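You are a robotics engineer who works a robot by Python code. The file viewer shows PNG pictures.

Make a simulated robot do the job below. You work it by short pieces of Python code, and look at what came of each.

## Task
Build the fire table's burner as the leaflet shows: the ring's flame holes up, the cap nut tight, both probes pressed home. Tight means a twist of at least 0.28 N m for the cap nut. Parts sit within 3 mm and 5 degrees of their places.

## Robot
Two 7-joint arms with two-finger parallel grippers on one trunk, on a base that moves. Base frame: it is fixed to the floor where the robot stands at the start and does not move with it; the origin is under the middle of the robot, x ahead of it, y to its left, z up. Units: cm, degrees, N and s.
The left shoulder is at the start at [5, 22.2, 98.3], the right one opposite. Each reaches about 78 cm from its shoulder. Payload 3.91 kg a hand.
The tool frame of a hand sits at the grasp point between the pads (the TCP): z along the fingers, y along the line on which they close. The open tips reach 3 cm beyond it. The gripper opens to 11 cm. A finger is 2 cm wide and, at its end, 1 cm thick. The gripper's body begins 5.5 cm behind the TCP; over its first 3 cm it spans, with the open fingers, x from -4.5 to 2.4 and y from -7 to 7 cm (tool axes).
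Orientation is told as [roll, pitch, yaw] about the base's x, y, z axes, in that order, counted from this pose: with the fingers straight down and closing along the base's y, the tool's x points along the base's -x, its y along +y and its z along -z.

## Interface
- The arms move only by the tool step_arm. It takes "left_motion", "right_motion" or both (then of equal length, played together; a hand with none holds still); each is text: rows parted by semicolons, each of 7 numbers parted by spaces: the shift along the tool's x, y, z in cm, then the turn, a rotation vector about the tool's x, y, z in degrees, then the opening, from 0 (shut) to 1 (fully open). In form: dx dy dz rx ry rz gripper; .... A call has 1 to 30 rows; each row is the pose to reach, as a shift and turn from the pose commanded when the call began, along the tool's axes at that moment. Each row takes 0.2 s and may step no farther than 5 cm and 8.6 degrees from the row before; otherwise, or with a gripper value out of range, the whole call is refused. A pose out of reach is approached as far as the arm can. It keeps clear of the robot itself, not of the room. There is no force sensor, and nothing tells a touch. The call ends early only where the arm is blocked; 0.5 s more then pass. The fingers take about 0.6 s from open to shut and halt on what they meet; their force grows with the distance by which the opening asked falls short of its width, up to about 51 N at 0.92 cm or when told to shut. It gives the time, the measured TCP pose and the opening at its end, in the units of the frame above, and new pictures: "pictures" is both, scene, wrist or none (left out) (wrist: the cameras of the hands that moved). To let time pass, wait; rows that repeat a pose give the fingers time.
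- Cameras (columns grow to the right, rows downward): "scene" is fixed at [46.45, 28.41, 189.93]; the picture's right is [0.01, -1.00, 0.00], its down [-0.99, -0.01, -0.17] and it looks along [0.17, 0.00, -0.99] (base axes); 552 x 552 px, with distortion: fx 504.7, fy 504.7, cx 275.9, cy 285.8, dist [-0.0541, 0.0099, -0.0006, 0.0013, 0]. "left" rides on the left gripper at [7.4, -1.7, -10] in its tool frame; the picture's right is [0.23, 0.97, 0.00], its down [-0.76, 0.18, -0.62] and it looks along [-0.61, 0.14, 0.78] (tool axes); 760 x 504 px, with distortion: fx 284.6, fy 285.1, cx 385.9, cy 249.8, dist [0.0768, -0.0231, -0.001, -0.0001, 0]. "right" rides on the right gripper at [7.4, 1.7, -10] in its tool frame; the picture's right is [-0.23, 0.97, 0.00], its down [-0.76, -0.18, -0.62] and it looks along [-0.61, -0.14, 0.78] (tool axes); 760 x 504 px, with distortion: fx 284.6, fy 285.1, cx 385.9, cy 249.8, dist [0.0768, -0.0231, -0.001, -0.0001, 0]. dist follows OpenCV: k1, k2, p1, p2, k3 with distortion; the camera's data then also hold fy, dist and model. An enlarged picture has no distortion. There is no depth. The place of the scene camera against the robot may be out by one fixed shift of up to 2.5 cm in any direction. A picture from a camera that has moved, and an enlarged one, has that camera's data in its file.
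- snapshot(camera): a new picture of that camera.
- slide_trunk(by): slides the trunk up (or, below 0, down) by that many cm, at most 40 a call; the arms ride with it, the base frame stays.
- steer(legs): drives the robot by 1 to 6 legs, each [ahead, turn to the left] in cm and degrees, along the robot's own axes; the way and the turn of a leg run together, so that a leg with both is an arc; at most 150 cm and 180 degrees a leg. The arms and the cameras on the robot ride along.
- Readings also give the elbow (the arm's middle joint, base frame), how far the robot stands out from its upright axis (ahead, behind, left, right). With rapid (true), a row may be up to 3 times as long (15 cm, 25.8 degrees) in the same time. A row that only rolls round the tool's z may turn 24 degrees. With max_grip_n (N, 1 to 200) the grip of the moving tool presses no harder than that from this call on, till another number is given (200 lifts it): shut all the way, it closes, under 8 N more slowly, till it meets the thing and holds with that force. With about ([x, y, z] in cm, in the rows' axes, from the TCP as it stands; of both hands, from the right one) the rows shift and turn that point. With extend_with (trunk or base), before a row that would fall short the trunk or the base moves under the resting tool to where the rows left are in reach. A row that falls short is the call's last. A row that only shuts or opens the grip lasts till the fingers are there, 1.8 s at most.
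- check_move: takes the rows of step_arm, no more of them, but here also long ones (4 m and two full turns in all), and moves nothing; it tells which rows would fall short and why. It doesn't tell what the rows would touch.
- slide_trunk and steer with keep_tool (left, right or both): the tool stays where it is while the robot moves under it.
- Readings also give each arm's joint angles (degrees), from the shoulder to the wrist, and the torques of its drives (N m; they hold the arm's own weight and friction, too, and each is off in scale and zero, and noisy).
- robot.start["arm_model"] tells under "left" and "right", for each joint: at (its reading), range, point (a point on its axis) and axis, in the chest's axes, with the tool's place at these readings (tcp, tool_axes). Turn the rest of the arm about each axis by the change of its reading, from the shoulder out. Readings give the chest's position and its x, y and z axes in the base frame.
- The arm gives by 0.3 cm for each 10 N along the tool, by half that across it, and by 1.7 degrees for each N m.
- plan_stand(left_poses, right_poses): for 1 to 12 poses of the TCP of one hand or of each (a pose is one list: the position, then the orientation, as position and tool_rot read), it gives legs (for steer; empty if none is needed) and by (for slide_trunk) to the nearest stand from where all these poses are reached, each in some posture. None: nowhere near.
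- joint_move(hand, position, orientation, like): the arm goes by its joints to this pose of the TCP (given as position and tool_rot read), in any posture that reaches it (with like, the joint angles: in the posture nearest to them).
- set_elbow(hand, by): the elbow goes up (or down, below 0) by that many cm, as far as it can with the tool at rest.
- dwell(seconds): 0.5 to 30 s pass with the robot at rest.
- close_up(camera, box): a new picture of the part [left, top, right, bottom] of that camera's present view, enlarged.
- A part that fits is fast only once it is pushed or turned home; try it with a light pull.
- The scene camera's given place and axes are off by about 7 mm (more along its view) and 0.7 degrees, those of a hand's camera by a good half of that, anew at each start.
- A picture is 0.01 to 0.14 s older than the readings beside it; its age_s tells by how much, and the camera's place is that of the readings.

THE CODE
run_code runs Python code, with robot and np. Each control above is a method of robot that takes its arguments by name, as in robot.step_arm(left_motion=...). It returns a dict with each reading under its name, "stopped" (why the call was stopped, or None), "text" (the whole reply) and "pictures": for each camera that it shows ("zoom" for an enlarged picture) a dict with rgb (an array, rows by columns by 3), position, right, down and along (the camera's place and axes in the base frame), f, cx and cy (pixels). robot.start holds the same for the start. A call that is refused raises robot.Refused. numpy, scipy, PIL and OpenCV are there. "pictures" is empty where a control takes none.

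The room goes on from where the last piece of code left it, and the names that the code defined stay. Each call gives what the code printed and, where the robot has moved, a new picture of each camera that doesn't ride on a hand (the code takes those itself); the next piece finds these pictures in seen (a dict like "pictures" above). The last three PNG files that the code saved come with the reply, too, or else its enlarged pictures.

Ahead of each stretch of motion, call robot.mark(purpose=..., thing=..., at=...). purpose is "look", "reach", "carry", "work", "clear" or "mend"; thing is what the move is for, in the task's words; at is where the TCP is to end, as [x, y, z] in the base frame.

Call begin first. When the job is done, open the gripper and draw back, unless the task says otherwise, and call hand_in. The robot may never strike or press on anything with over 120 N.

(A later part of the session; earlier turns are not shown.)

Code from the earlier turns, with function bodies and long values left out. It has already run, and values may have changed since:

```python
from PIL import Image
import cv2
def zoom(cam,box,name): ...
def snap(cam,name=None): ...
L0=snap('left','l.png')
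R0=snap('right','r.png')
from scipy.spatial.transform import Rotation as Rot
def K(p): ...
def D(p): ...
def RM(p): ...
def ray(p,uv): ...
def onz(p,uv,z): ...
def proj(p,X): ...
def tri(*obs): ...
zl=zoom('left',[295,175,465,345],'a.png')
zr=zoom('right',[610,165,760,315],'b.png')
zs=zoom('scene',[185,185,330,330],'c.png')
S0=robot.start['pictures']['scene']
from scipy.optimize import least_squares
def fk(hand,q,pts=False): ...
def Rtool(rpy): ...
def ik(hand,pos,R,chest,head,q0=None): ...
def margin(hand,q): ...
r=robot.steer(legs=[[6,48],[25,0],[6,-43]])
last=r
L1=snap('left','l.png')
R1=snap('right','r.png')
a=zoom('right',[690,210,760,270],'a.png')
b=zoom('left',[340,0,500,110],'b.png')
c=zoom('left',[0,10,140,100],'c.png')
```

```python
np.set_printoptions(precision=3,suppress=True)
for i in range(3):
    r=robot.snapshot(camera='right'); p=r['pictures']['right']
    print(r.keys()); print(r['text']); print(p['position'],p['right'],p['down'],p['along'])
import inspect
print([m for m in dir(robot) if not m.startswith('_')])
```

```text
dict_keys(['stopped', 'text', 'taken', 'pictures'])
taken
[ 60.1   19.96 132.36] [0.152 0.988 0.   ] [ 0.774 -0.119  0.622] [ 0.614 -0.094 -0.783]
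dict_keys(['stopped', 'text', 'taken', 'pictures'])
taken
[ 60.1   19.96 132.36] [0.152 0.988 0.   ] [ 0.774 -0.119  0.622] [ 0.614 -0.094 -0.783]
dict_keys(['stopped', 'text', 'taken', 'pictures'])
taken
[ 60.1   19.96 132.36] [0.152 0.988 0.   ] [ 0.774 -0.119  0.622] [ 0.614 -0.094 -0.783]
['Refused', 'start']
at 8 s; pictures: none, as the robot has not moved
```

```python
import time
from scipy.ndimage import map_coordinates, gaussian_filter, gaussian_filter1d
def orth(M):
    U,_,Vt=np.linalg.svd(M); return U@Vt
def nominal_mount(s):
    pos=np.array([7.4,1.7*s,-10.]); return pos
class View:
    def __init__(s,name,cam,p,reading=None):
        s.name=name;s.cam=cam;s.base=p;s.R0=orth(RM(p)).T;s.p0=np.array(p['position'],float);s.tiles=[];s.reading=reading
        s.R=s.R0.copy();s.p=s.p0.copy()
    def add(s,box):
        t=robot.close_up(camera=s.cam,box=[float(b) for b in box])['pictures']['zoom']; s.tiles.append(t); return t
    def n(s,X):
        c=(np.atleast_2d(X)-s.p)@s.R; return c[:,:2]/c[:,2:]
    def pix(s,X):
        c=(np.atleast_2d(X)-s.p)@s.R
        return cv2.projectPoints(c,np.zeros(3),np.zeros(3),K(s.base),D(s.base))[0][:,0]
    def shot(s,X,half):
        # enlarged tile around a 3D point
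        X=np.array(X,float);P=X+half*np.array([[a,b,c] for a in(-1,1) for b in(-1,1) for c in(-.6,.6)])
        uv=s.pix(P);H,W=s.base['rgb'].shape[:2]
        lo=np.maximum(uv.min(0),0);hi=np.minimum(uv.max(0),[W,H])
        if np.any(hi-lo<8): return None
        return s.add([int(lo[0]),int(lo[1]),int(hi[0]),int(hi[1])])
    def mosaic(s,box,w,h):
        x0,y0,x1,y1=box
        nx=max(1,int(np.ceil((x1-x0-w)/(w*.7)))+1);ny=max(1,int(np.ceil((y1-y0-h)/(h*.7)))+1)
        for y in np.linspace(y0,y1-h,ny):
            for x in np.linspace(x0,x1-w,nx): s.add([int(x),int(y),int(x+w),int(y+h)])
    def sample(s,n):
        # colours at normalised points, from the sharpest tile that holds each
        sh=n.shape[:-1];n=n.reshape(-1,2);out=np.full((len(n),3),np.nan);todo=np.ones(len(n),bool)
        def cover(t):
            u=n[:,0]*t['f']+t['cx'];v=n[:,1]*t['f']+t['cy'];H,W=t['rgb'].shape[:2]
            return u,v,(u>=1)&(v>=1)&(u<=W-2)&(v<=H-2)
        cs=[(cover(t),t) for t in s.tiles]
        cs.sort(key=lambda c:-min(c[1]['f'],6.5*s.base['f'])*(0.5+0.5*c[0][2].mean()))
        for (u,v,ok),t in cs:
            m=ok&todo
            if m.any():
                for k in range(3): out[m,k]=map_coordinates(t['rgb'][:,:,k].astype(np.float32),[v[m],u[m]],order=1)
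                todo&=~m
            if not todo.any(): break
        if todo.any():
            c=np.c_[n[todo],np.ones(todo.sum())];b=s.base
            r2=(c[:,:2]**2).sum(1);k1,k2,p1,p2,_=D(b);x,y=c[:,0],c[:,1];g=1+k1*r2+k2*r2*r2
            u=(x*g+2*p1*x*y+p2*(r2+2*x*x))*b['f']+b['cx'];v=(y*g+p1*(r2+2*y*y)+2*p2*x*y)*b.get('fy',b['f'])+b['cy']
            u=np.where(r2>3,-10,u)
            for k in range(3): out[todo,k]=map_coordinates(b['rgb'][:,:,k].astype(np.float32),[v,u],order=1,cval=0)
        return out.reshape(sh+(3,))
    def virt(s,X,half,N=500):
        # upright virtual camera aimed at X
        X=np.array(X,float);a=X-s.p;d=np.linalg.norm(a);a/=d
        up=np.array([1.,0,0]) if abs(a[2])>0.93 else np.array([0,0,1.])
        r=np.cross(a,up);r/=np.linalg.norm(r);dn=np.cross(a,r);f=N/2/half*d
        Rv=np.array([r,dn,a]).T
        g=np.stack(np.meshgrid(np.arange(N),np.arange(N)),-1).reshape(-1,2)
        c=np.c_[(g-N/2)/f,np.ones(len(g))]@Rv.T@s.R
        img=s.sample((c[:,:2]/c[:,2:]).reshape(N,N,2))
        return Virt(s,np.nan_to_num(img).clip(0,255).astype(np.uint8),s.R.T@Rv,f,N)
class Virt:
    def __init__(s,v,img,Rcv,f,N): s.v=v;s.img=img;s.Rcv=Rcv;s.f=f;s.N=N
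    def n(s,uv):
        uv=np.atleast_2d(np.array(uv,float));c=np.c_[(uv-s.N/2)/s.f,np.ones(len(uv))]@s.Rcv.T;return c[:,:2]/c[:,2:]
    def fromn(s,n):
        c=np.c_[n,np.ones(len(n))]@s.Rcv;return c[:,:2]/c[:,2:]*s.f+s.N/2
    def px(s,X): return s.fromn(s.v.n(X))
    def dots(s,uv,col=(0,255,0),r=1):
        for u in np.atleast_2d(uv):
            if np.all(np.abs(u)<5000): cv2.circle(s.img,(int(round(u[0]*8)),int(round(u[1]*8))),int(r*8),col,-1,cv2.LINE_AA,3)
    def line(s,X,col=(0,255,0)):
        cv2.polylines(s.img,[np.round(s.px(X)*8).astype(np.int32)],False,col,1,cv2.LINE_AA,3)
def sheet(imgs,name,cols=3):
    imgs=[i.img if isinstance(i,Virt) else i for i in imgs]
    h=max(i.shape[0] for i in imgs);w=max(i.shape[1] for i in imgs);rows=(len(imgs)+cols-1)//cols
    S=np.zeros((rows*h,min(cols,len(imgs))*w,3),np.uint8)
    for k,i in enumerate(imgs): S[k//cols*h:k//cols*h+i.shape[0],k%cols*w:k%cols*w+i.shape[1]]=i
    Image.fromarray(S).save(name)
V={}
V['S']=View('S','scene',S0);V['S'].tiles.append(zs)
V['L0']=View('L0','left',L0,(robot.start['left_position'],robot.start['left_tool_rot']));V['L0'].tiles.append(zl)
V['R0']=View('R0','right',R0,(robot.start['right_position'],robot.start['right_tool_rot']));V['R0'].tiles.append(zr)
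V['L1']=View('L1','left',L1,(last['left_position'],last['left_tool_rot']))
V['R1']=View('R1','right',R1,(last['right_position'],last['right_tool_rot']))
t0=time.time()
V['R1'].mosaic([170,0,760,240],130,86); print(time.time()-t0,len(V['R1'].tiles))
V['L1'].mosaic([0,0,500,200],130,86); print(time.time()-t0)
V['S'].mosaic([70,185,310,360],90,90); print(time.time()-t0)
ims=[V[k].virt([72.9,33.2,90.5],4.5) for k in ('R0','R1','L1','S')]+[V[k].virt([76.8,1.5,87],3.5) for k in ('R1','L1')]
sheet(ims,'a.png')
```

```text
24.95685386657715 28
40.6983847618103
49.53173065185547
at 8 s; pictures: a.png
```

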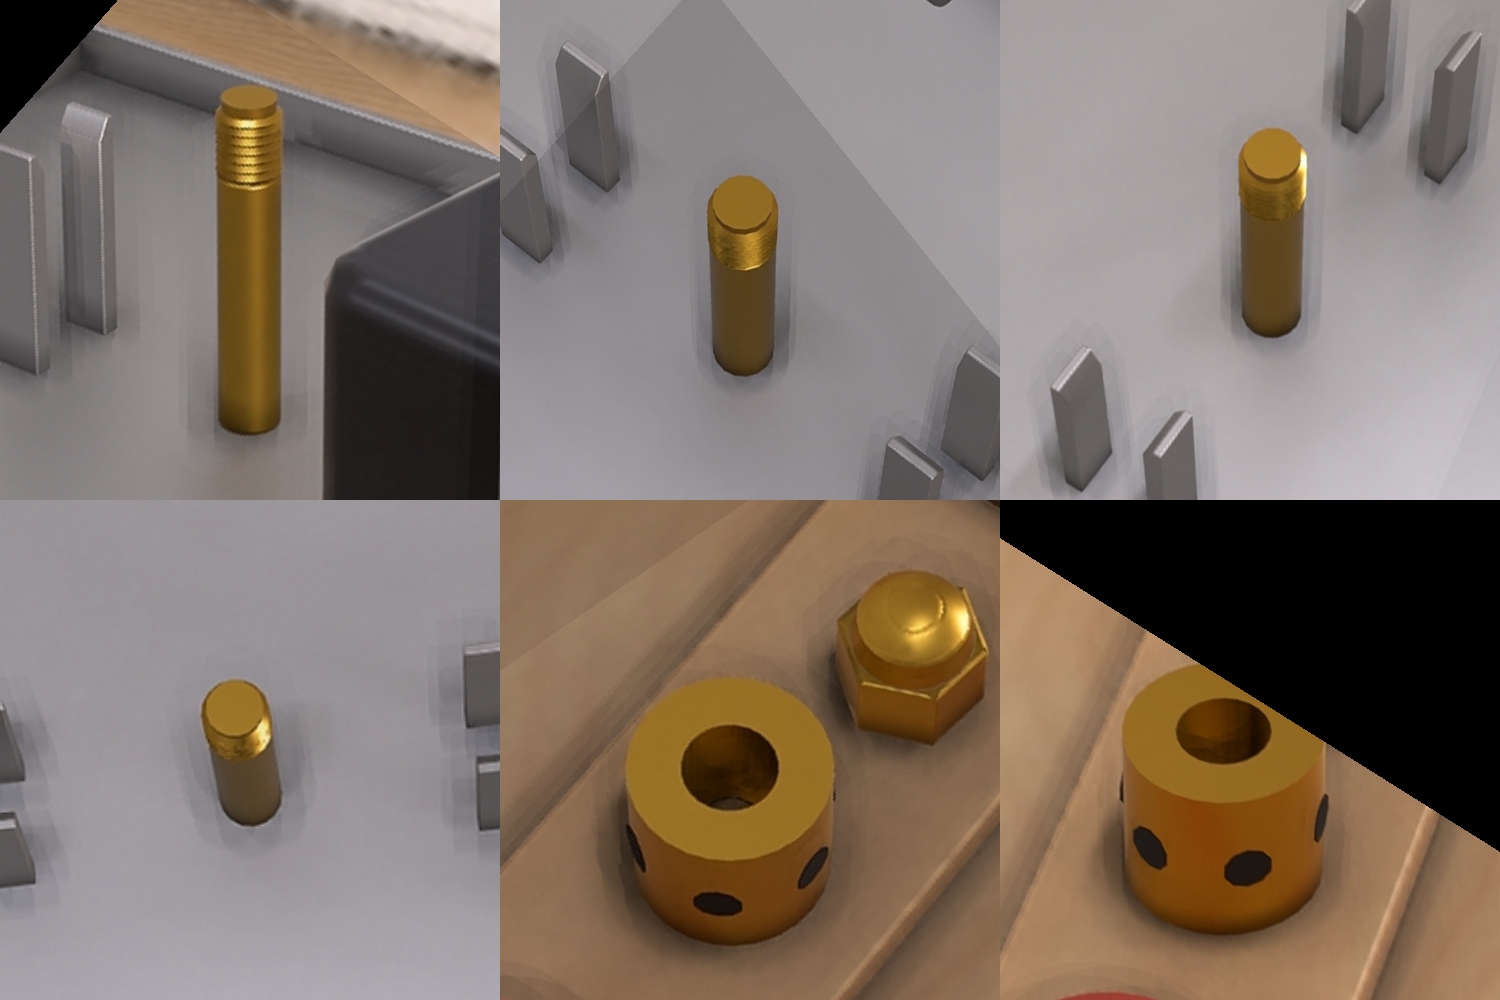

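```python
def rect(v,C,half,res):
    g=np.arange(-half,half+res/2,res);X,Y=np.meshgrid(C[0]-g,C[1]-g,indexing='ij')
    n=v.n(np.c_[X.ravel(),Y.ravel(),np.full(X.size,C[2])]).reshape(X.shape+(2,))
    return np.nan_to_num(v.sample(n)).astype(np.float32),g
def findcirc(v,C,radii,search=0.8,res=0.02):
    half=max(radii)+search+0.1;img,g=rect(v,C,half,res)
    img=np.log(img+20)
    gx=np.stack([gaussian_filter(img[:,:,k],1.5,order=(1,0)) for k in range(3)],-1);gy=np.stack([gaussian_filter(img[:,:,k],1.5,order=(0,1)) for k in range(3)],-1)
    N=len(g);m=int(search/res);c=N//2;sc=np.zeros((2*m+1,2*m+1))
    for r in radii:
        for a in np.linspace(0,2*np.pi,48,endpoint=False):
            i=int(round(c+r/res*np.cos(a)));j=int(round(c+r/res*np.sin(a)))
            d=gx[i-m:i+m+1,j-m:j+m+1]*np.cos(a)+gy[i-m:i+m+1,j-m:j+m+1]*np.sin(a)
            sc+=np.minimum(np.linalg.norm(d,axis=-1),0.04)
    i,j=np.unravel_index(sc.argmax(),sc.shape)
    return np.array([C[0]-(i-m)*res,C[1]-(j-m)*res,C[2]])
def edges(v,C,r,w=0.08,arc=(0,360),na=72,axes=None,thr=0.35):
    a=np.radians(np.linspace(arc[0],arc[1],na,endpoint=False));t=np.linspace(-w,w,41)
    e1,e2=(np.array([1.,0,0]),np.array([0,1.,0])) if axes is None else axes
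    X=np.array(C)[None,None]+(r+t)[None,:,None]*(np.cos(a)[:,None,None]*e1+np.sin(a)[:,None,None]*e2)
    n=v.n(X.reshape(-1,3)).reshape(na,len(t),2);col=np.nan_to_num(v.sample(n))
    d=np.linalg.norm(gaussian_filter1d(col,max(1.0,0.01/(t[1]-t[0])),axis=1,order=1,mode='nearest'),axis=2)
    k=d[:,2:-2].argmax(1)+2;i=np.arange(na);y0,y1,y2=d[i,k-1],d[i,k],d[i,k+1]
    ok=(y1>=y0)&(y1>=y2)&(y1>thr*np.median(y1))&(col.sum(2).min(1)>0)
    off=np.clip(0.5*(y0-y2)/(y0-2*y1+y2-1e-9),-.5,.5)
    pts=n[i,k]+off[:,None]*(n[i,k+1]-n[i,k-1])/2
    return pts[ok]
def backp(v,n,z):
    d=np.c_[n,np.ones(len(n))]@v.R.T; return v.p+d*((z-v.p[2])/d[:,2])[:,None]
def fitc(v,n,z):
    Q=backp(v,n,z)[:,:2];c=Q.mean(0);r=np.linalg.norm(Q-c,axis=1).mean()
    s=least_squares(lambda x:np.linalg.norm(Q-x[:2],axis=1)-x[2],[c[0],c[1],r],loss='cauchy',f_scale=0.01)
    return np.array([s.x[0],s.x[1],z]),s.x[2],np.abs(s.fun)
ims=[]
for nm,C,h in [('so',[62,29.4,88.4],1.8),('sw',[61.5,34.2,88.4],1.8),('w1',[75.9,14.05,87],2.5),('w2',[76.4,8.5,87],2.5),('mix',[76.8,3.1,88.5],2.5),('hub',[58.6,57,88],3)]:
    for k in ('S','L1','R1'):
        img,g=rect(V[k],C,h,h/125);ims.append(img.astype(np.uint8))
sheet(ims,'a.png',6)
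```

```text
at 8 s; pictures: a.png
```

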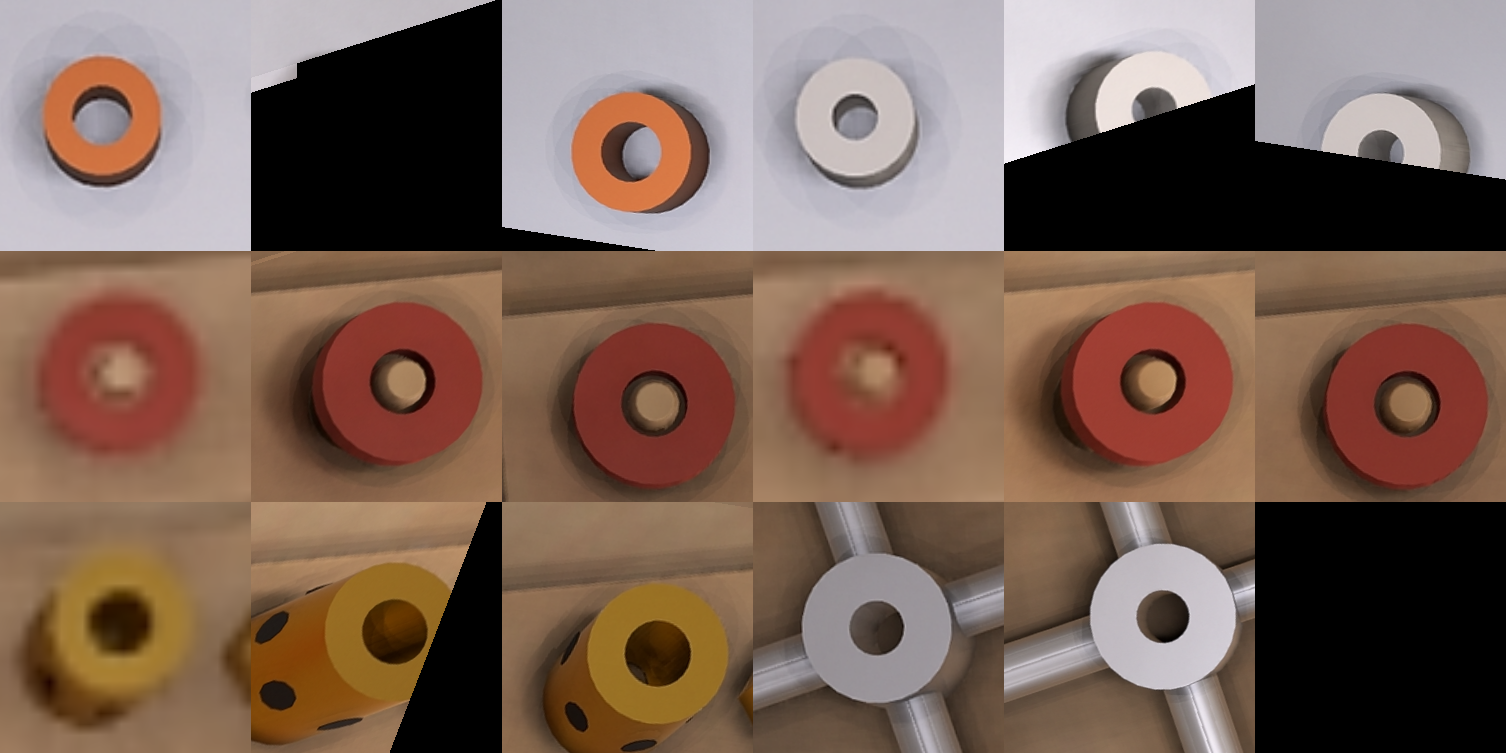

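```python
def M0(cam):
    s=1 if cam=='right' else -1;az=np.radians(13.2);ti=np.radians(38.5)
    al=np.array([-np.sin(ti)*np.cos(az),-s*np.sin(ti)*np.sin(az),np.cos(ti)]);ri=np.array([-s*np.sin(az),np.cos(az),0]);dn=np.cross(al,ri)
    return np.array([ri,dn,al]).T,np.array([7.4,1.7*s,-10.])
def rv(x): return Rot.from_rotvec(np.radians(x)).as_matrix()
def prep(v):
    if v.cam=='scene': v.Rt0,v.pt0=v.R0,v.p0;return
    Rm,pm=M0(v.cam);Rt=v.R0@Rm.T;pt=v.p0-Rt@pm
    if v.reading is not None:
        pt=(pt+np.array(v.reading[0]))/2;Rt=orth(Rt+Rtool(v.reading[1]))
    v.Rt0,v.pt0=Rt,pt
PAR={'m_left':np.zeros(6),'m_right':np.zeros(6),'base0':np.zeros(6)}
PRI={'m_left':(np.zeros(6),np.array([.25]*3+[.25]*3)),'m_right':(np.zeros(6),np.array([.25]*3+[.25]*3)),'base0':(np.zeros(6),np.array([.2,.2,.05,.03,.03,.1]))}
OBS=[];CIRC={}
def addview(v):
    prep(v);V[v.name]=v;PAR['v_'+v.name]=np.zeros(6)
    PRI['v_'+v.name]=(np.zeros(6),np.array([1.2]*3+[.5]*3) if v.cam=='scene' else np.array([.07]*3+[.06]*3));setpose(v,PAR)
def mount(cam,P=None):
    P=P or PAR;Rm,pm=M0(cam);m=P['m_'+cam];return rv(m[3:])@Rm,pm+m[:3]
def setpose(v,P):
    d=P['v_'+v.name]
    if v.name in('L0','R0'): d=d+P['base0']
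    v.Rt=rv(d[3:])@v.Rt0;v.pt=v.pt0+d[:3]
    if v.cam=='scene': v.R,v.p=v.Rt,v.pt
    else:
        Rm,pm=mount(v.cam,P);v.R=v.Rt@Rm;v.p=v.pt+v.Rt@pm
for k in list(V): addview(V[k])
def lm(name,X,sig=3.):
    PAR[name]=np.array(X,float).ravel();PRI[name]=(PAR[name].copy(),np.full(len(PAR[name]),sig))
EXTRA=[]
def resobs(o,P):
    v=V[o['v']]
    if o['k']=='pt':
        X=o['f'](P) if 'f' in o else P[o['l']]
        a=X-v.p;d=v.R@np.r_[o['n'],1];d/=np.linalg.norm(d);c=np.cross(d,a)
        return c/o['s']
    if o['k']=='c':
        C=o['f'](P) if 'f' in o else P[o['l']];r=P[o['r']][0]
        Q=backp(v,o['n'],C[2]);e=Q[:,:2]-C[:2];q=np.linalg.norm(e,axis=1)
        a=C-v.p;a/=np.linalg.norm(a);u=e/q[:,None]
        fs=abs(a[2])/np.sqrt(a[2]**2+(u@a[:2])**2)
        return (q-r)*fs/o['s']/np.sqrt(max(len(q),6)/6)
    if o['k']=='fn': return o['f'](v,P)
def BA(free=None,verbose=True):
    keys=[k for k in PAR if free is None or k in free];ix={};n=0
    for k in keys: ix[k]=slice(n,n+len(PAR[k]));n+=len(PAR[k])
    vs=[v for v in V.values() if free is None or 'v_'+v.name in free or any(not k.startswith('v_') for k in keys)]
    names={v.name for v in vs};obs=[o for o in OBS if o['v'] in names]
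    def unpack(x):
        P=dict(PAR);P.update({k:x[ix[k]] for k in keys});return P
    def f(x):
        P=unpack(x)
        for v in vs: setpose(v,P)
        return np.concatenate([resobs(o,P) for o in obs]+[(P[k]-PRI[k][0])/PRI[k][1] for k in keys]+[np.atleast_1d(e(P)) for e in EXTRA])
    s=least_squares(f,np.concatenate([PAR[k] for k in keys]),loss='soft_l1',f_scale=2.,x_scale='jac',max_nfev=60)
    PAR.update({k:s.x[ix[k]].copy() for k in keys})
    for v in V.values(): setpose(v,PAR)
    global SD
    cov=np.linalg.inv(s.jac.T@s.jac);SD={k:np.sqrt(np.diag(cov)[ix[k]]) for k in keys}
    if verbose:
        bad=[(o['v'],o.get('l'),o.get('r'),round(float(np.linalg.norm(resobs(o,PAR))),1)) for o in obs if np.linalg.norm(resobs(o,PAR))>3.5]
        print('cost',round(s.cost,1),'n',len(obs),'bad',bad)
def show(*ks):
    for k in ks: print(k,PAR[k],'+-',SD.get(k))
def meas(vn,l,rs,search=0.8,arc=(0,360),s=None,w=0.08,C=None,tol=0.02):
    v=V[vn];radii=[PAR[r][0] for r in rs];C=np.array(PAR[l] if C is None else C)
    if search: C=findcirc(v,C,radii,search)
    dist=np.linalg.norm(C-v.p);s=s or max(0.006,0.0003*dist if v.cam!='scene' else 0.015)
    vi=v.virt(C,max(radii)*1.35,300);out=[]
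    OBS[:]=[o for o in OBS if not(o['v']==vn and o.get('l')==l and o.get('r') in rs)]
    for rn,r in zip(rs,radii):
        n=edges(v,C,r,w,arc);c,rr,e=fitc(v,n,C[2]);n=edges(v,c,rr,w/2,arc);c,rr,e=fitc(v,n,C[2]);n=n[e<tol]
        OBS.append(dict(k='c',v=vn,l=l,r=rn,n=n,s=s));vi.dots(vi.fromn(n));out.append((np.round(c[:2],2).tolist(),round(rr,3),len(n)))
    print(vn,l,out);return vi
lm('so',[62,29.4,88.4]);lm('sw',[61.5,34.2,88.4]);lm('w1',[75.8,13.8,87]);lm('w2',[76.3,8.2,87]);lm('mix',[76.5,2.6,88.5]);lm('hub',[58.6,57,88]);lm('stud',[72.9,33.2,93.5])
for k,r in dict(r_s=.85,r_so=.43,r_sw=.33,r_wo=1.6,r_wi=.65,r_mo=1.4,r_mi=.65,r_ho=1.78,r_hi=.65,r_st=.48).items(): lm(k,[r],0.2)
ims=[]
for vn in ('S','R1','L0','R0'): ims.append(meas(vn,'so',['r_s','r_so'],1.2))
for vn in ('S','L0','R0'): ims.append(meas(vn,'sw',['r_s','r_sw'],1.2))
for vn in ('L1','R1'):
    for l in ('w1','w2'): ims.append(meas(vn,l,['r_wo','r_wi']))
ims.append(meas('L1','mix',['r_mi'],1.0));ims.append(meas('R1','mix',['r_mo','r_mi']))
for vn in ('S','L1'): ims.append(meas(vn,'hub',['r_ho','r_hi']))
for vn in ('S','L1','R1','R0'): ims.append(meas(vn,'stud',['r_st'],w=0.05))
sheet(ims,'a.png',5)
```

```text
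S so [([62.14, 29.74], np.float64(0.852), 72), ([62.14, 29.74], np.float64(0.429), 71)]
R1 so [([61.67, 29.42], np.float64(0.859), 70), ([61.67, 29.42], np.float64(0.434), 71)]
L0 so [([61.71, 29.06], np.float64(0.833), 69), ([61.72, 29.07], np.float64(0.405), 72)]
R0 so [([62.0, 29.6], np.float64(0.851), 66), ([62.01, 29.6], np.float64(0.424), 70)]
S sw [([61.62, 34.54], np.float64(0.853), 68), ([61.62, 34.54], np.float64(0.329), 72)]
L0 sw [([61.18, 33.76], np.float64(0.839), 72), ([61.18, 33.76], np.float64(0.307), 72)]
R0 sw [([61.48, 34.39], np.float64(0.853), 70), ([61.47, 34.39], np.float64(0.324), 72)]
L1 w1 [([75.85, 13.69], np.float64(1.589), 70), ([75.85, 13.69], np.float64(0.65), 72)]
L1 w2 [([76.35, 8.21], np.float64(1.591), 70), ([76.35, 8.21], np.float64(0.651), 72)]
R1 w1 [([75.41, 13.59], np.float64(1.611), 66), ([75.41, 13.6], np.float64(0.661), 72)]
R1 w2 [([75.9, 8.05], np.float64(1.612), 69), ([75.9, 8.05], np.float64(0.661), 72)]
L1 mix [([76.77, 2.92], np.float64(0.65), 72)]
R1 mix [([76.33, 2.59], np.float64(1.406), 71), ([76.34, 2.59], np.float64(0.66), 72)]
S hub [([58.58, 57.04], np.float64(1.794), 69), ([58.59, 57.05], np.float64(0.653), 72)]
L1 hub [([58.9, 56.28], np.float64(1.749), 70), ([58.9, 56.28], np.float64(0.633), 72)]
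S stud [([72.85, 33.33], np.float64(0.497), 68)]
L1 stud [([72.91, 32.78], np.float64(0.492), 71)]
R1 stud [([72.55, 33.06], np.float64(0.501), 70)]
R0 stud [([72.84, 33.21], np.float64(0.494), 71)]
at 8 s; pictures: a.png
```

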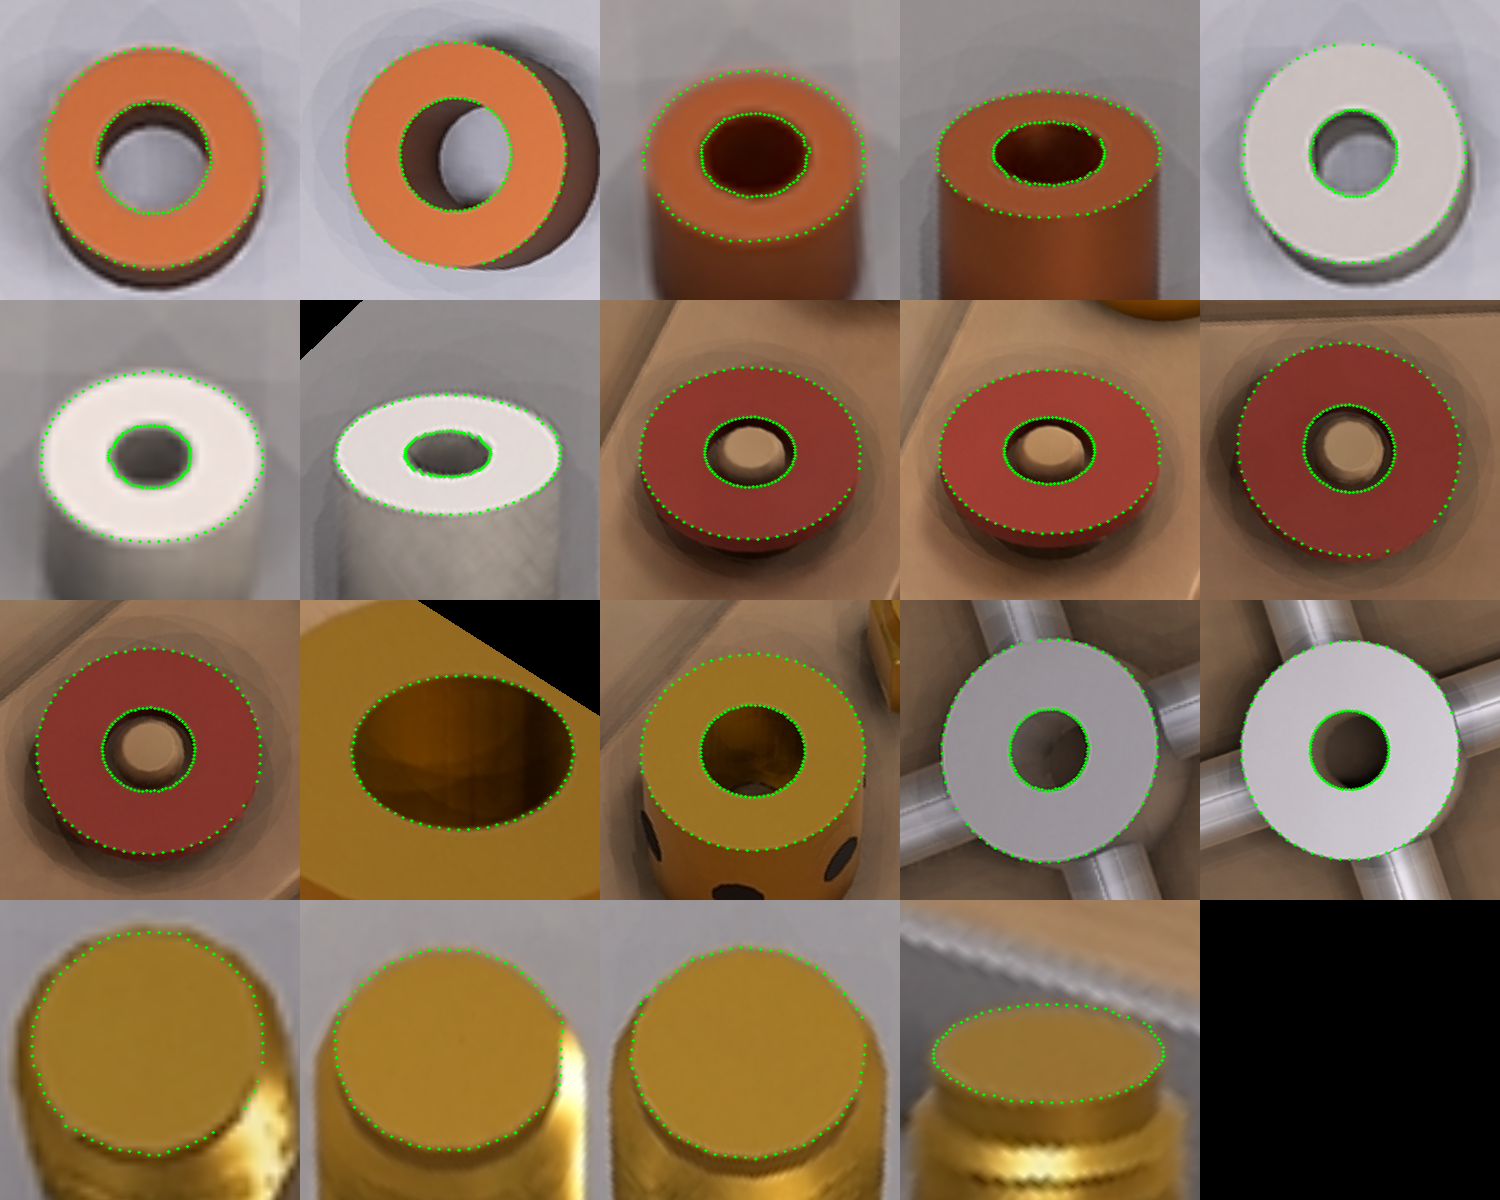

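```python
EXTRA[:]=[lambda P:(P['so'][2]-P['sw'][2])/0.01, lambda P:(P['w1'][2]-P['w2'][2])/0.01]
BA();show('so','sw','stud','w1','w2','mix','hub','m_left','m_right','v_S','base0')
def grid(vi,step=50):
    for i in range(0,vi.N,step):
        for j in range(0,vi.N,step): cv2.drawMarker(vi.img,(i,j),(0,255,255),cv2.MARKER_CROSS,3)
    return vi
VI={}
def vv(vn,X,h,N=300):
    vi=V[vn].virt(X,h,N);k=len(VI);VI[k]=vi;cv2.putText(vi.img,f'{k} {vn}',(3,14),0,.5,(0,255,0),1);return vi
ims=[]
for X,vs in [([56.6,44.1,88.3],'S L0'),([59.3,19.1,88.3],'S L0 R0'),([81.4,46.7,88.3],'S L1 R1'),([84,21.8,88.3],'S L1 R1')]:
    for vn in vs.split(): ims.append(vv(vn,X,1.5))
sheet(ims,'a.png',4)
ims=[vv(vn,[74.7,64,88.5],7,500) for vn in ('S','L1','R1')]+[vv(vn,[77.5,-9.5,88],5.5,500) for vn in ('R1',)]+[vv(vn,[76,13.7,86],3.5,500) for vn in ('R1','L1')]
sheet(ims,'b.png',3)
```

```text
cost 24.1 n 33 bad []
so [62.087 29.388 88.428] +- [0.226 0.206 0.364]
sw [61.578 34.174 88.422] +- [0.225 0.205 0.364]
stud [72.781 32.951 93.574] +- [0.227 0.204 0.358]
w1 [75.719 13.747 86.899] +- [0.246 0.24  0.386]
w2 [76.204  8.257 86.9  ] +- [0.251 0.256 0.387]
mix [76.676  2.78  88.228] +- [0.258 0.277 0.396]
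hub [58.71  56.806 87.298] +- [0.236 0.223 0.439]
m_left [ 0.199  0.051 -0.579 -0.376 -0.034  0.073] +- [0.207 0.192 0.309 0.13  0.161 0.157]
m_right [-0.168 -0.055  0.535 -0.163 -0.323 -0.017] +- [0.207 0.197 0.307 0.14  0.175 0.158]
v_S [ 0.579  0.229 -0.121 -0.294  0.339 -0.209] +- [0.631 0.514 0.408 0.274 0.346 0.176]
base0 [ 0.013 -0.003  0.019  0.005 -0.004  0.025] +- [0.148 0.144 0.049 0.03  0.03  0.078]
at 8 s; pictures: a.png, b.png
```

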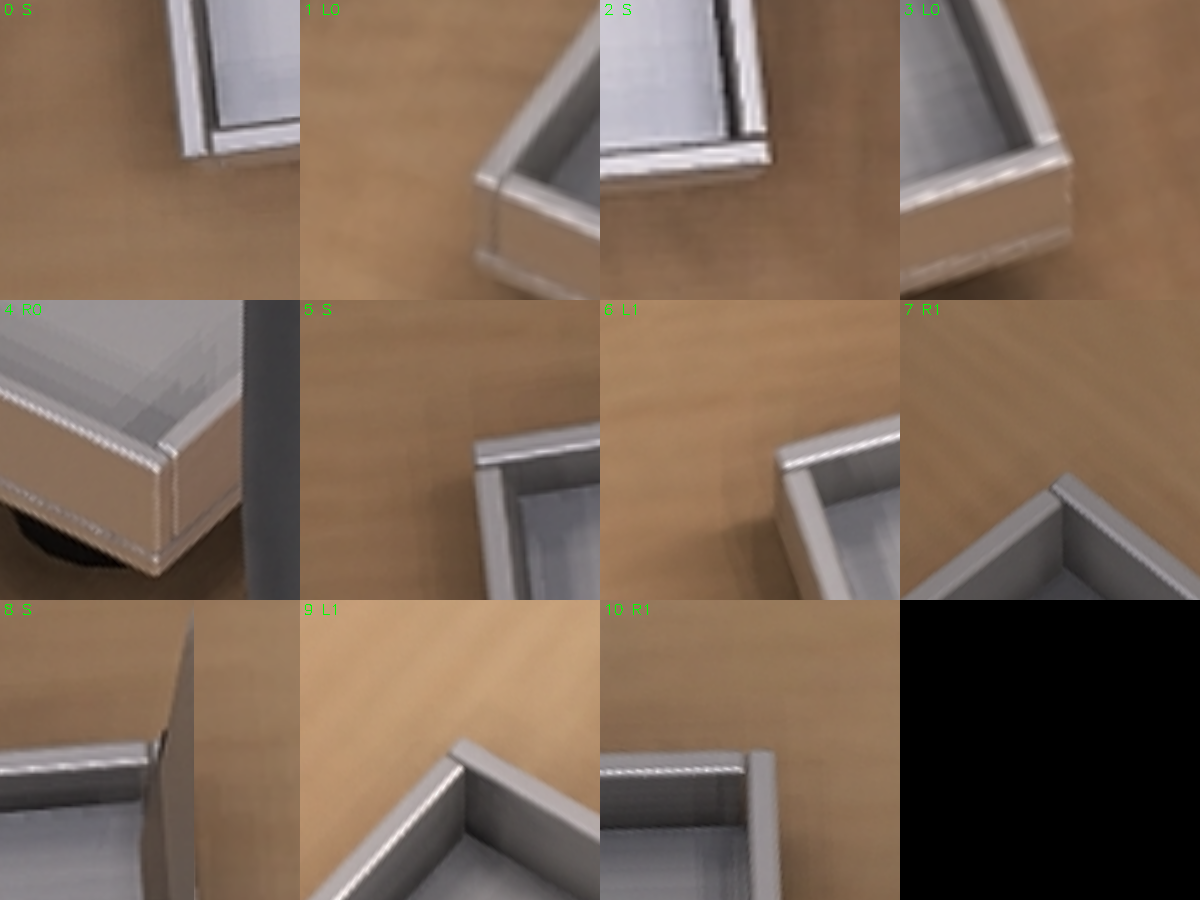

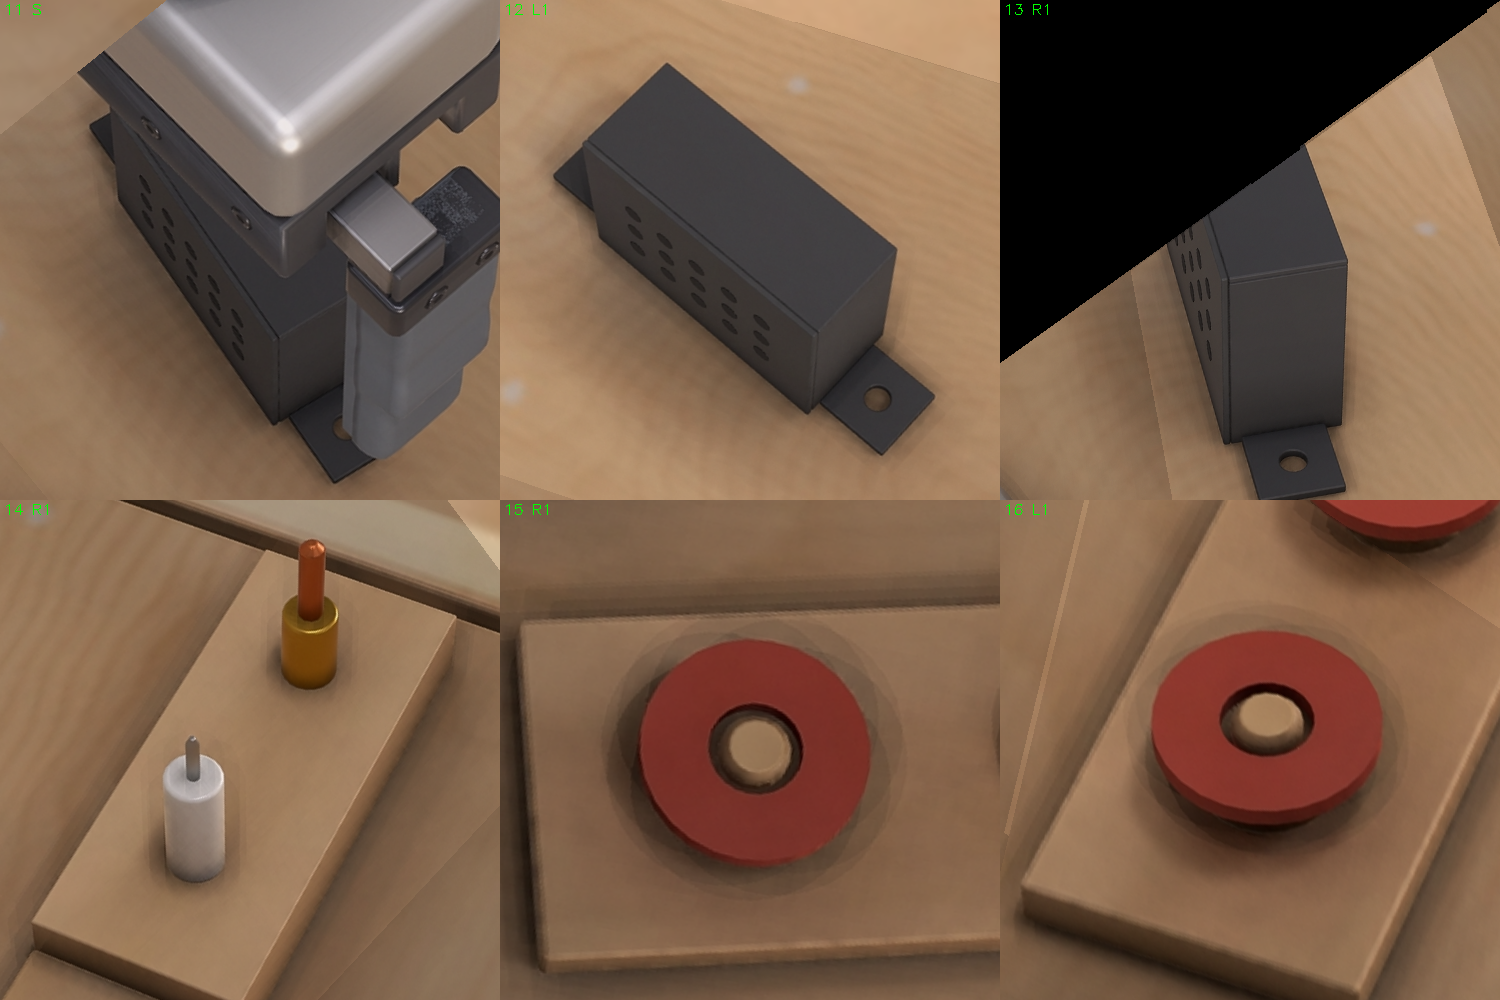

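```python
def click(k,l,uv,s=0.025,X0=None):
    vi=VI[k];n=vi.n(np.array(uv,float)%vi.N)[0]
    if l not in PAR:
        lm(l,backp(vi.v,n[None],X0)[0],5.)
    OBS[:]=[o for o in OBS if not(o['v']==vi.v.name and o.get('l')==l and o['k']=='pt')]
    OBS.append(dict(k='pt',v=vi.v.name,l=l,n=n,s=s))
click(0,'pNL',(184,157),X0=88.3);click(1,'pNL',(474,180),.04)
click(2,'pNR',(770,164),X0=88.3);click(3,'pNR',(1072,160),.04);click(4,'pNR',(160,468),.04)
click(5,'pFL',(475,443),X0=88.3);click(6,'pFL',(776,452));click(7,'pFL',(1065,473))
click(9,'pFR',(462,738),X0=88.3);click(10,'pFR',(774,752))
click(12,'shFR',(896,248),.03,X0=90.5);click(13,'shFR',(1347,261),.03)
click(12,'shNRb',(808,412),.03,X0=85.3);click(13,'shNRb',(1225,443),.03);click(11,'shNRb',(276,424),.04)
click(12,'shNR',(817,334),.04,X0=90.5);click(13,'shNR',(1226,280),.04);click(11,'shNR',(275,341),.05)
click(12,'tabR',(877,398),.03,X0=85.4);click(13,'tabR',(1293,461),.03)
click(12,'spot1',(798,85),.05,X0=85.2);click(13,'spot1',(1426,228),.05)
click(15,'bFL',(522,623),.03,X0=86);click(16,'bFL',(1022,885),.04)
click(15,'bNL',(545,958),.04,X0=86);click(16,'bNL',(1360,995),.05)
EXTRA[:]=EXTRA[:2]+[lambda P:np.array([P[k][2]-P['pNL'][2] for k in('pNR','pFL','pFR')])/0.02]
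BA();show('so','sw','stud','w1','w2','mix','hub','pNL','pNR','pFL','pFR','shFR','shNR','shNRb','tabR','spot1','bFL','bNL','m_left','m_right','v_S','base0')
def T2W(v,x): return v.pt+np.array(x,float)@v.Rt.T
ims=[]
for vn in ('R1','L1'):
    for s in (1,-1):
        X=T2W(V[vn],[0,5.49*s,1.5]);V[vn].shot(X,2.2);vi=vv(vn,X,3,700)
        vi.line(T2W(V[vn],[[1,5.49*s,-1],[1,5.49*s,3],[-1,5.49*s,3],[-1,5.49*s,-1]]));vi.line(T2W(V[vn],[[1,5.49*s,3],[1,6.49*s,3]]));ims.append(vi)
sheet(ims,'a.png',2)
```

```text
cost 28.4 n 59 bad []
so [62.086 29.404 88.456] +- [0.212 0.196 0.352]
sw [61.576 34.184 88.453] +- [0.212 0.194 0.352]
stud [72.772 32.961 93.608] +- [0.217 0.195 0.344]
w1 [75.715 13.763 86.921] +- [0.236 0.225 0.364]
w2 [76.199  8.273 86.922] +- [0.241 0.239 0.364]
mix [76.673  2.792 88.24 ] +- [0.248 0.257 0.369]
hub [58.699 56.818 87.222] +- [0.222 0.213 0.385]
pNL [56.529 43.758 88.233] +- [0.212 0.199 0.356]
pNR [59.196 18.922 88.236] +- [0.215 0.208 0.355]
pFL [81.382 46.446 88.232] +- [0.24  0.21  0.356]
pFR [84.048 21.573 88.234] +- [0.248 0.219 0.356]
shFR [76.169 60.273 91.029] +- [0.24  0.226 0.362]
shNR [72.897 60.522 91.081] +- [0.235 0.227 0.366]
shNRb [72.867 60.562 84.761] +- [0.24  0.229 0.379]
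tabR [74.368 59.173 84.956] +- [0.241 0.226 0.378]
spot1 [81.419 67.127 84.731] +- [0.269 0.259 0.399]
bFL [77.916 16.914 85.543] +- [0.242 0.224 0.377]
bNL [72.981 16.495 85.537] +- [0.235 0.223 0.384]
m_left [ 0.193  0.036 -0.599 -0.395 -0.023  0.06 ] +- [0.197 0.19  0.305 0.111 0.131 0.154]
m_right [-0.128 -0.031  0.534 -0.16  -0.369 -0.001] +- [0.196 0.193 0.303 0.115 0.129 0.153]
v_S [ 1.392  0.081 -0.17  -0.209  0.783 -0.151] +- [0.375 0.332 0.4   0.174 0.208 0.156]
base0 [ 0.025  0.015  0.013  0.006 -0.004  0.011] +- [0.144 0.14  0.048 0.03  0.03  0.073]
at 8 s; pictures: a.png
```

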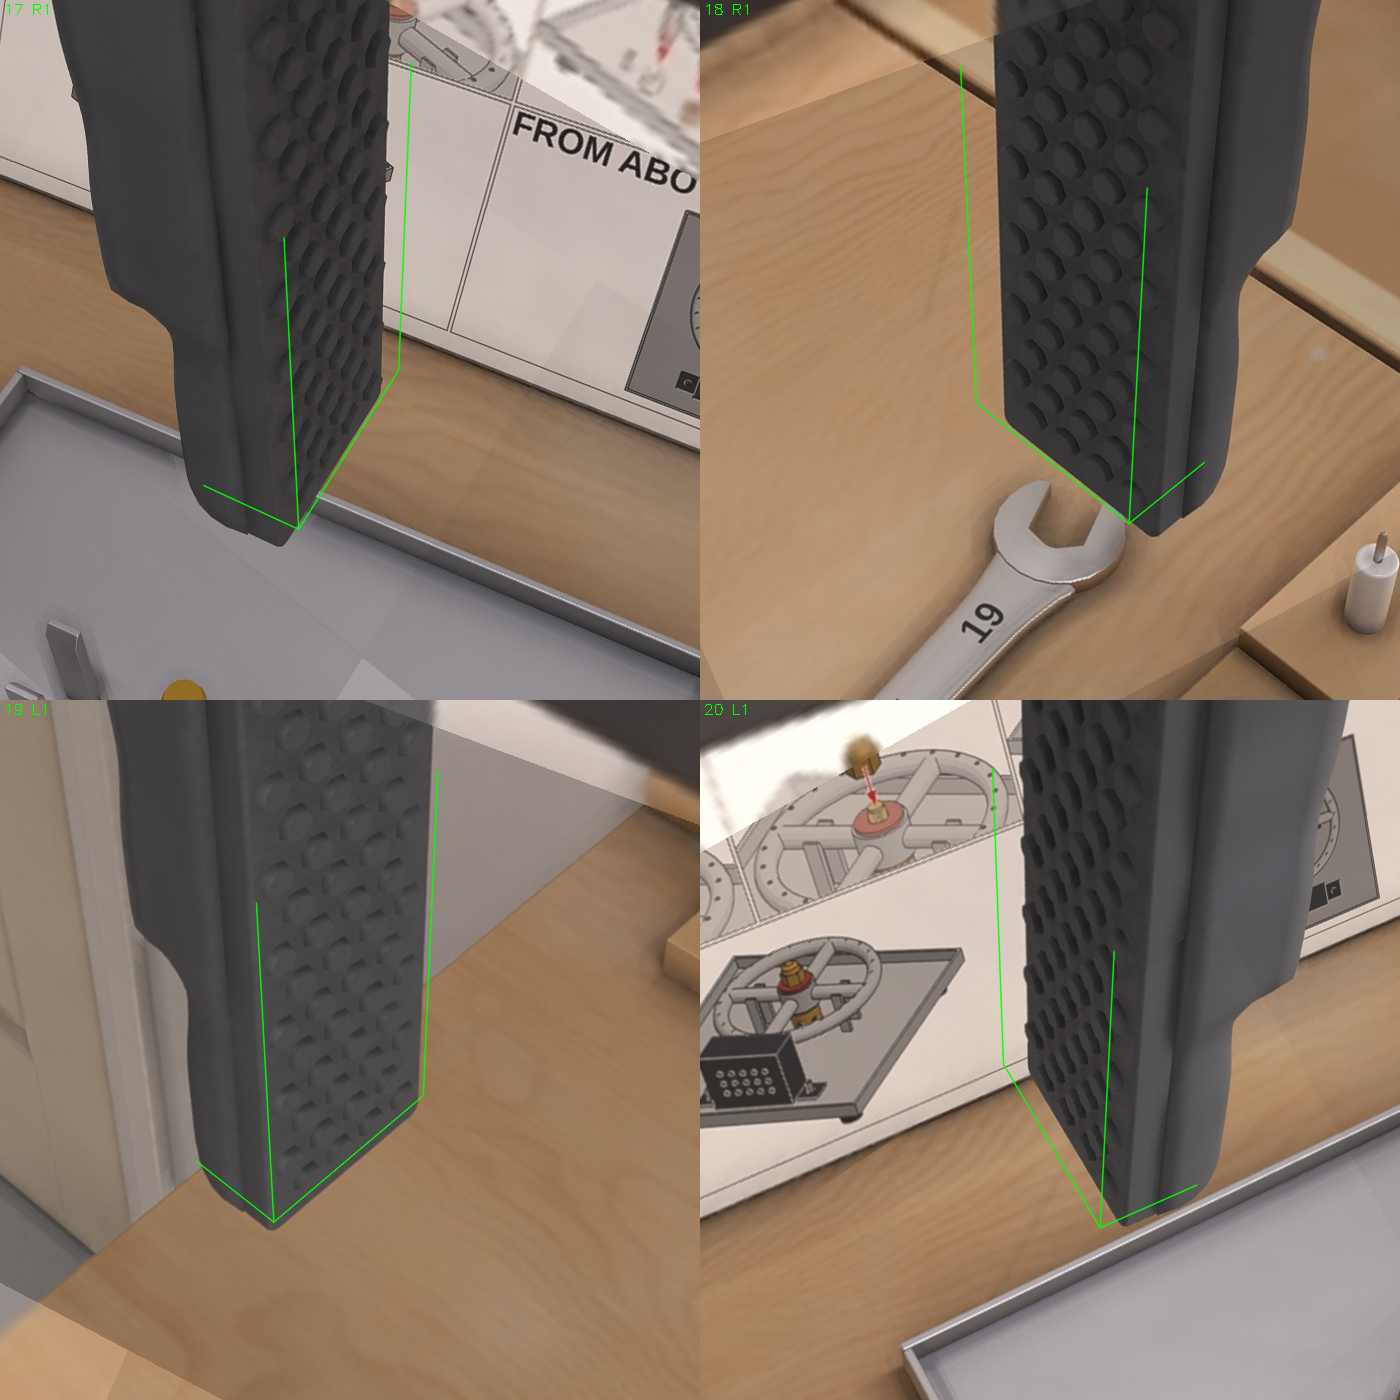

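```python
PAR['fing']=np.array([1.,0.05,3.]);PRI['fing']=(PAR['fing'].copy(),np.array([.08,.08,.06]))
def fclick(k,sx,sy,uv,opening,s=0.02):
    vi=VI[k];n=vi.n(np.array(uv,float)%vi.N)[0];cam=vi.v.cam
    def f(v,P):
        Rm,pm=mount(cam,P);X=np.array([sx*P['fing'][0],sy*(opening/2+P['fing'][1]),P['fing'][2]]);d=Rm@np.r_[n,1];d/=np.linalg.norm(d)
        return np.cross(d,X-pm)/s
    OBS.append(dict(k='fn',v=vi.v.name,l=f'f{k}{sx}{sy}',f=f))
fclick(17,1,1,(283,548),10.98);fclick(17,-1,1,(380,395),10.98,.03)
fclick(18,1,-1,(1156,538),10.98);fclick(18,-1,-1,(1005,421),10.98)
fclick(19,1,1,(272,1231),10.98);fclick(19,-1,1,(419,1110),10.98)
fclick(20,1,-1,(1122,1227),10.98);fclick(20,-1,-1,(1029,1077),10.98,.03)
BA();show('fing','so','sw','stud','w1','w2','mix','hub','pNL','pNR','pFL','pFR','shFR','shNR','shNRb','tabR','spot1','bFL','bNL','m_left','m_right','v_S','base0','v_R1','v_L1','v_R0','v_L0')
def circ(C,r,n=49):
    a=np.linspace(0,2*np.pi,n);return np.array(C)+r*np.c_[np.cos(a),np.sin(a),0*a]
def zof(k,uv,xy,r=0.):
    # height at which the ray passes the near side (r>0) or far side (r<0) of an upright cylinder
    vi=VI[k];v=vi.v;d=v.R@np.r_[vi.n(np.array(uv,float)%vi.N)[0],1];h=np.linalg.norm(d[:2]);t=((np.array(xy[:2])-v.p[:2])@d[:2]/h-r)/h
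    return (v.p+t*d)[2]
ims=[vv('R0',PAR['stud']-[0,0,3.2],4,700),vv('L1',PAR['mix']-[0,0,1.2],2.5,700),vv('L1',PAR['w1']-[0,0,.5],2.5,700),vv('R0',PAR['so']+[0,-1,-.7],3,700)]
sheet(ims,'a.png',2)
```

```text
cost 32.8 n 67 bad []
fing [0.962 0.082 3.004] +- [0.014 0.06  0.059]
so [62.285 29.46  88.467] +- [0.118 0.066 0.213]
sw [61.762 34.249 88.463] +- [0.117 0.066 0.214]
stud [72.982 33.054 93.627] +- [0.125 0.064 0.205]
w1 [75.981 13.823 86.937] +- [0.143 0.093 0.235]
w2 [76.481  8.322 86.938] +- [0.146 0.107 0.236]
mix [76.969  2.834 88.264] +- [0.152 0.131 0.249]
hub [58.826 56.921 87.207] +- [0.125 0.088 0.262]
pNL [56.679 43.827 88.248] +- [0.115 0.078 0.219]
pNR [59.414 18.95  88.251] +- [0.116 0.078 0.218]
pFL [81.576 46.584 88.246] +- [0.152 0.081 0.219]
pFR [84.313 21.668 88.249] +- [0.158 0.086 0.219]
shFR [76.315 60.425 91.043] +- [0.15  0.103 0.237]
shNR [73.036 60.665 91.095] +- [0.145 0.107 0.243]
shNRb [73.009 60.702 84.766] +- [0.151 0.108 0.256]
tabR [74.516 59.316 84.961] +- [0.153 0.105 0.253]
spot1 [81.56  67.301 84.736] +- [0.184 0.148 0.285]
bFL [78.179 16.985 85.557] +- [0.153 0.094 0.252]
bNL [73.236 16.553 85.545] +- [0.146 0.098 0.263]
m_left [ 0.112  0.144 -0.673 -0.364 -0.075 -0.072] +- [0.087 0.04  0.155 0.097 0.121 0.087]
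m_right [-0.367 -0.017  0.432 -0.143 -0.372 -0.147] +- [0.083 0.036 0.146 0.094 0.125 0.082]
v_S [ 1.5    0.167  0.033 -0.247  0.746 -0.012] +- [0.345 0.282 0.198 0.159 0.205 0.092]
base0 [ 0.036 -0.076  0.007  0.005 -0.003  0.009] +- [0.108 0.104 0.046 0.03  0.03  0.072]
v_R1 [ 0.004  0.003 -0.034 -0.01  -0.02  -0.012] +- [0.057 0.06  0.056 0.055 0.058 0.052]
v_L1 [-0.014  0.005  0.02   0.018  0.019  0.013] +- [0.058 0.062 0.06  0.057 0.058 0.054]
v_R0 [-0.029  0.01  -0.006  0.021  0.004  0.017] +- [0.064 0.064 0.062 0.056 0.057 0.054]
v_L0 [ 0.034 -0.02   0.021 -0.002 -0.017 -0.014] +- [0.063 0.062 0.061 0.057 0.058 0.056]
at 8 s; pictures: a.png
```

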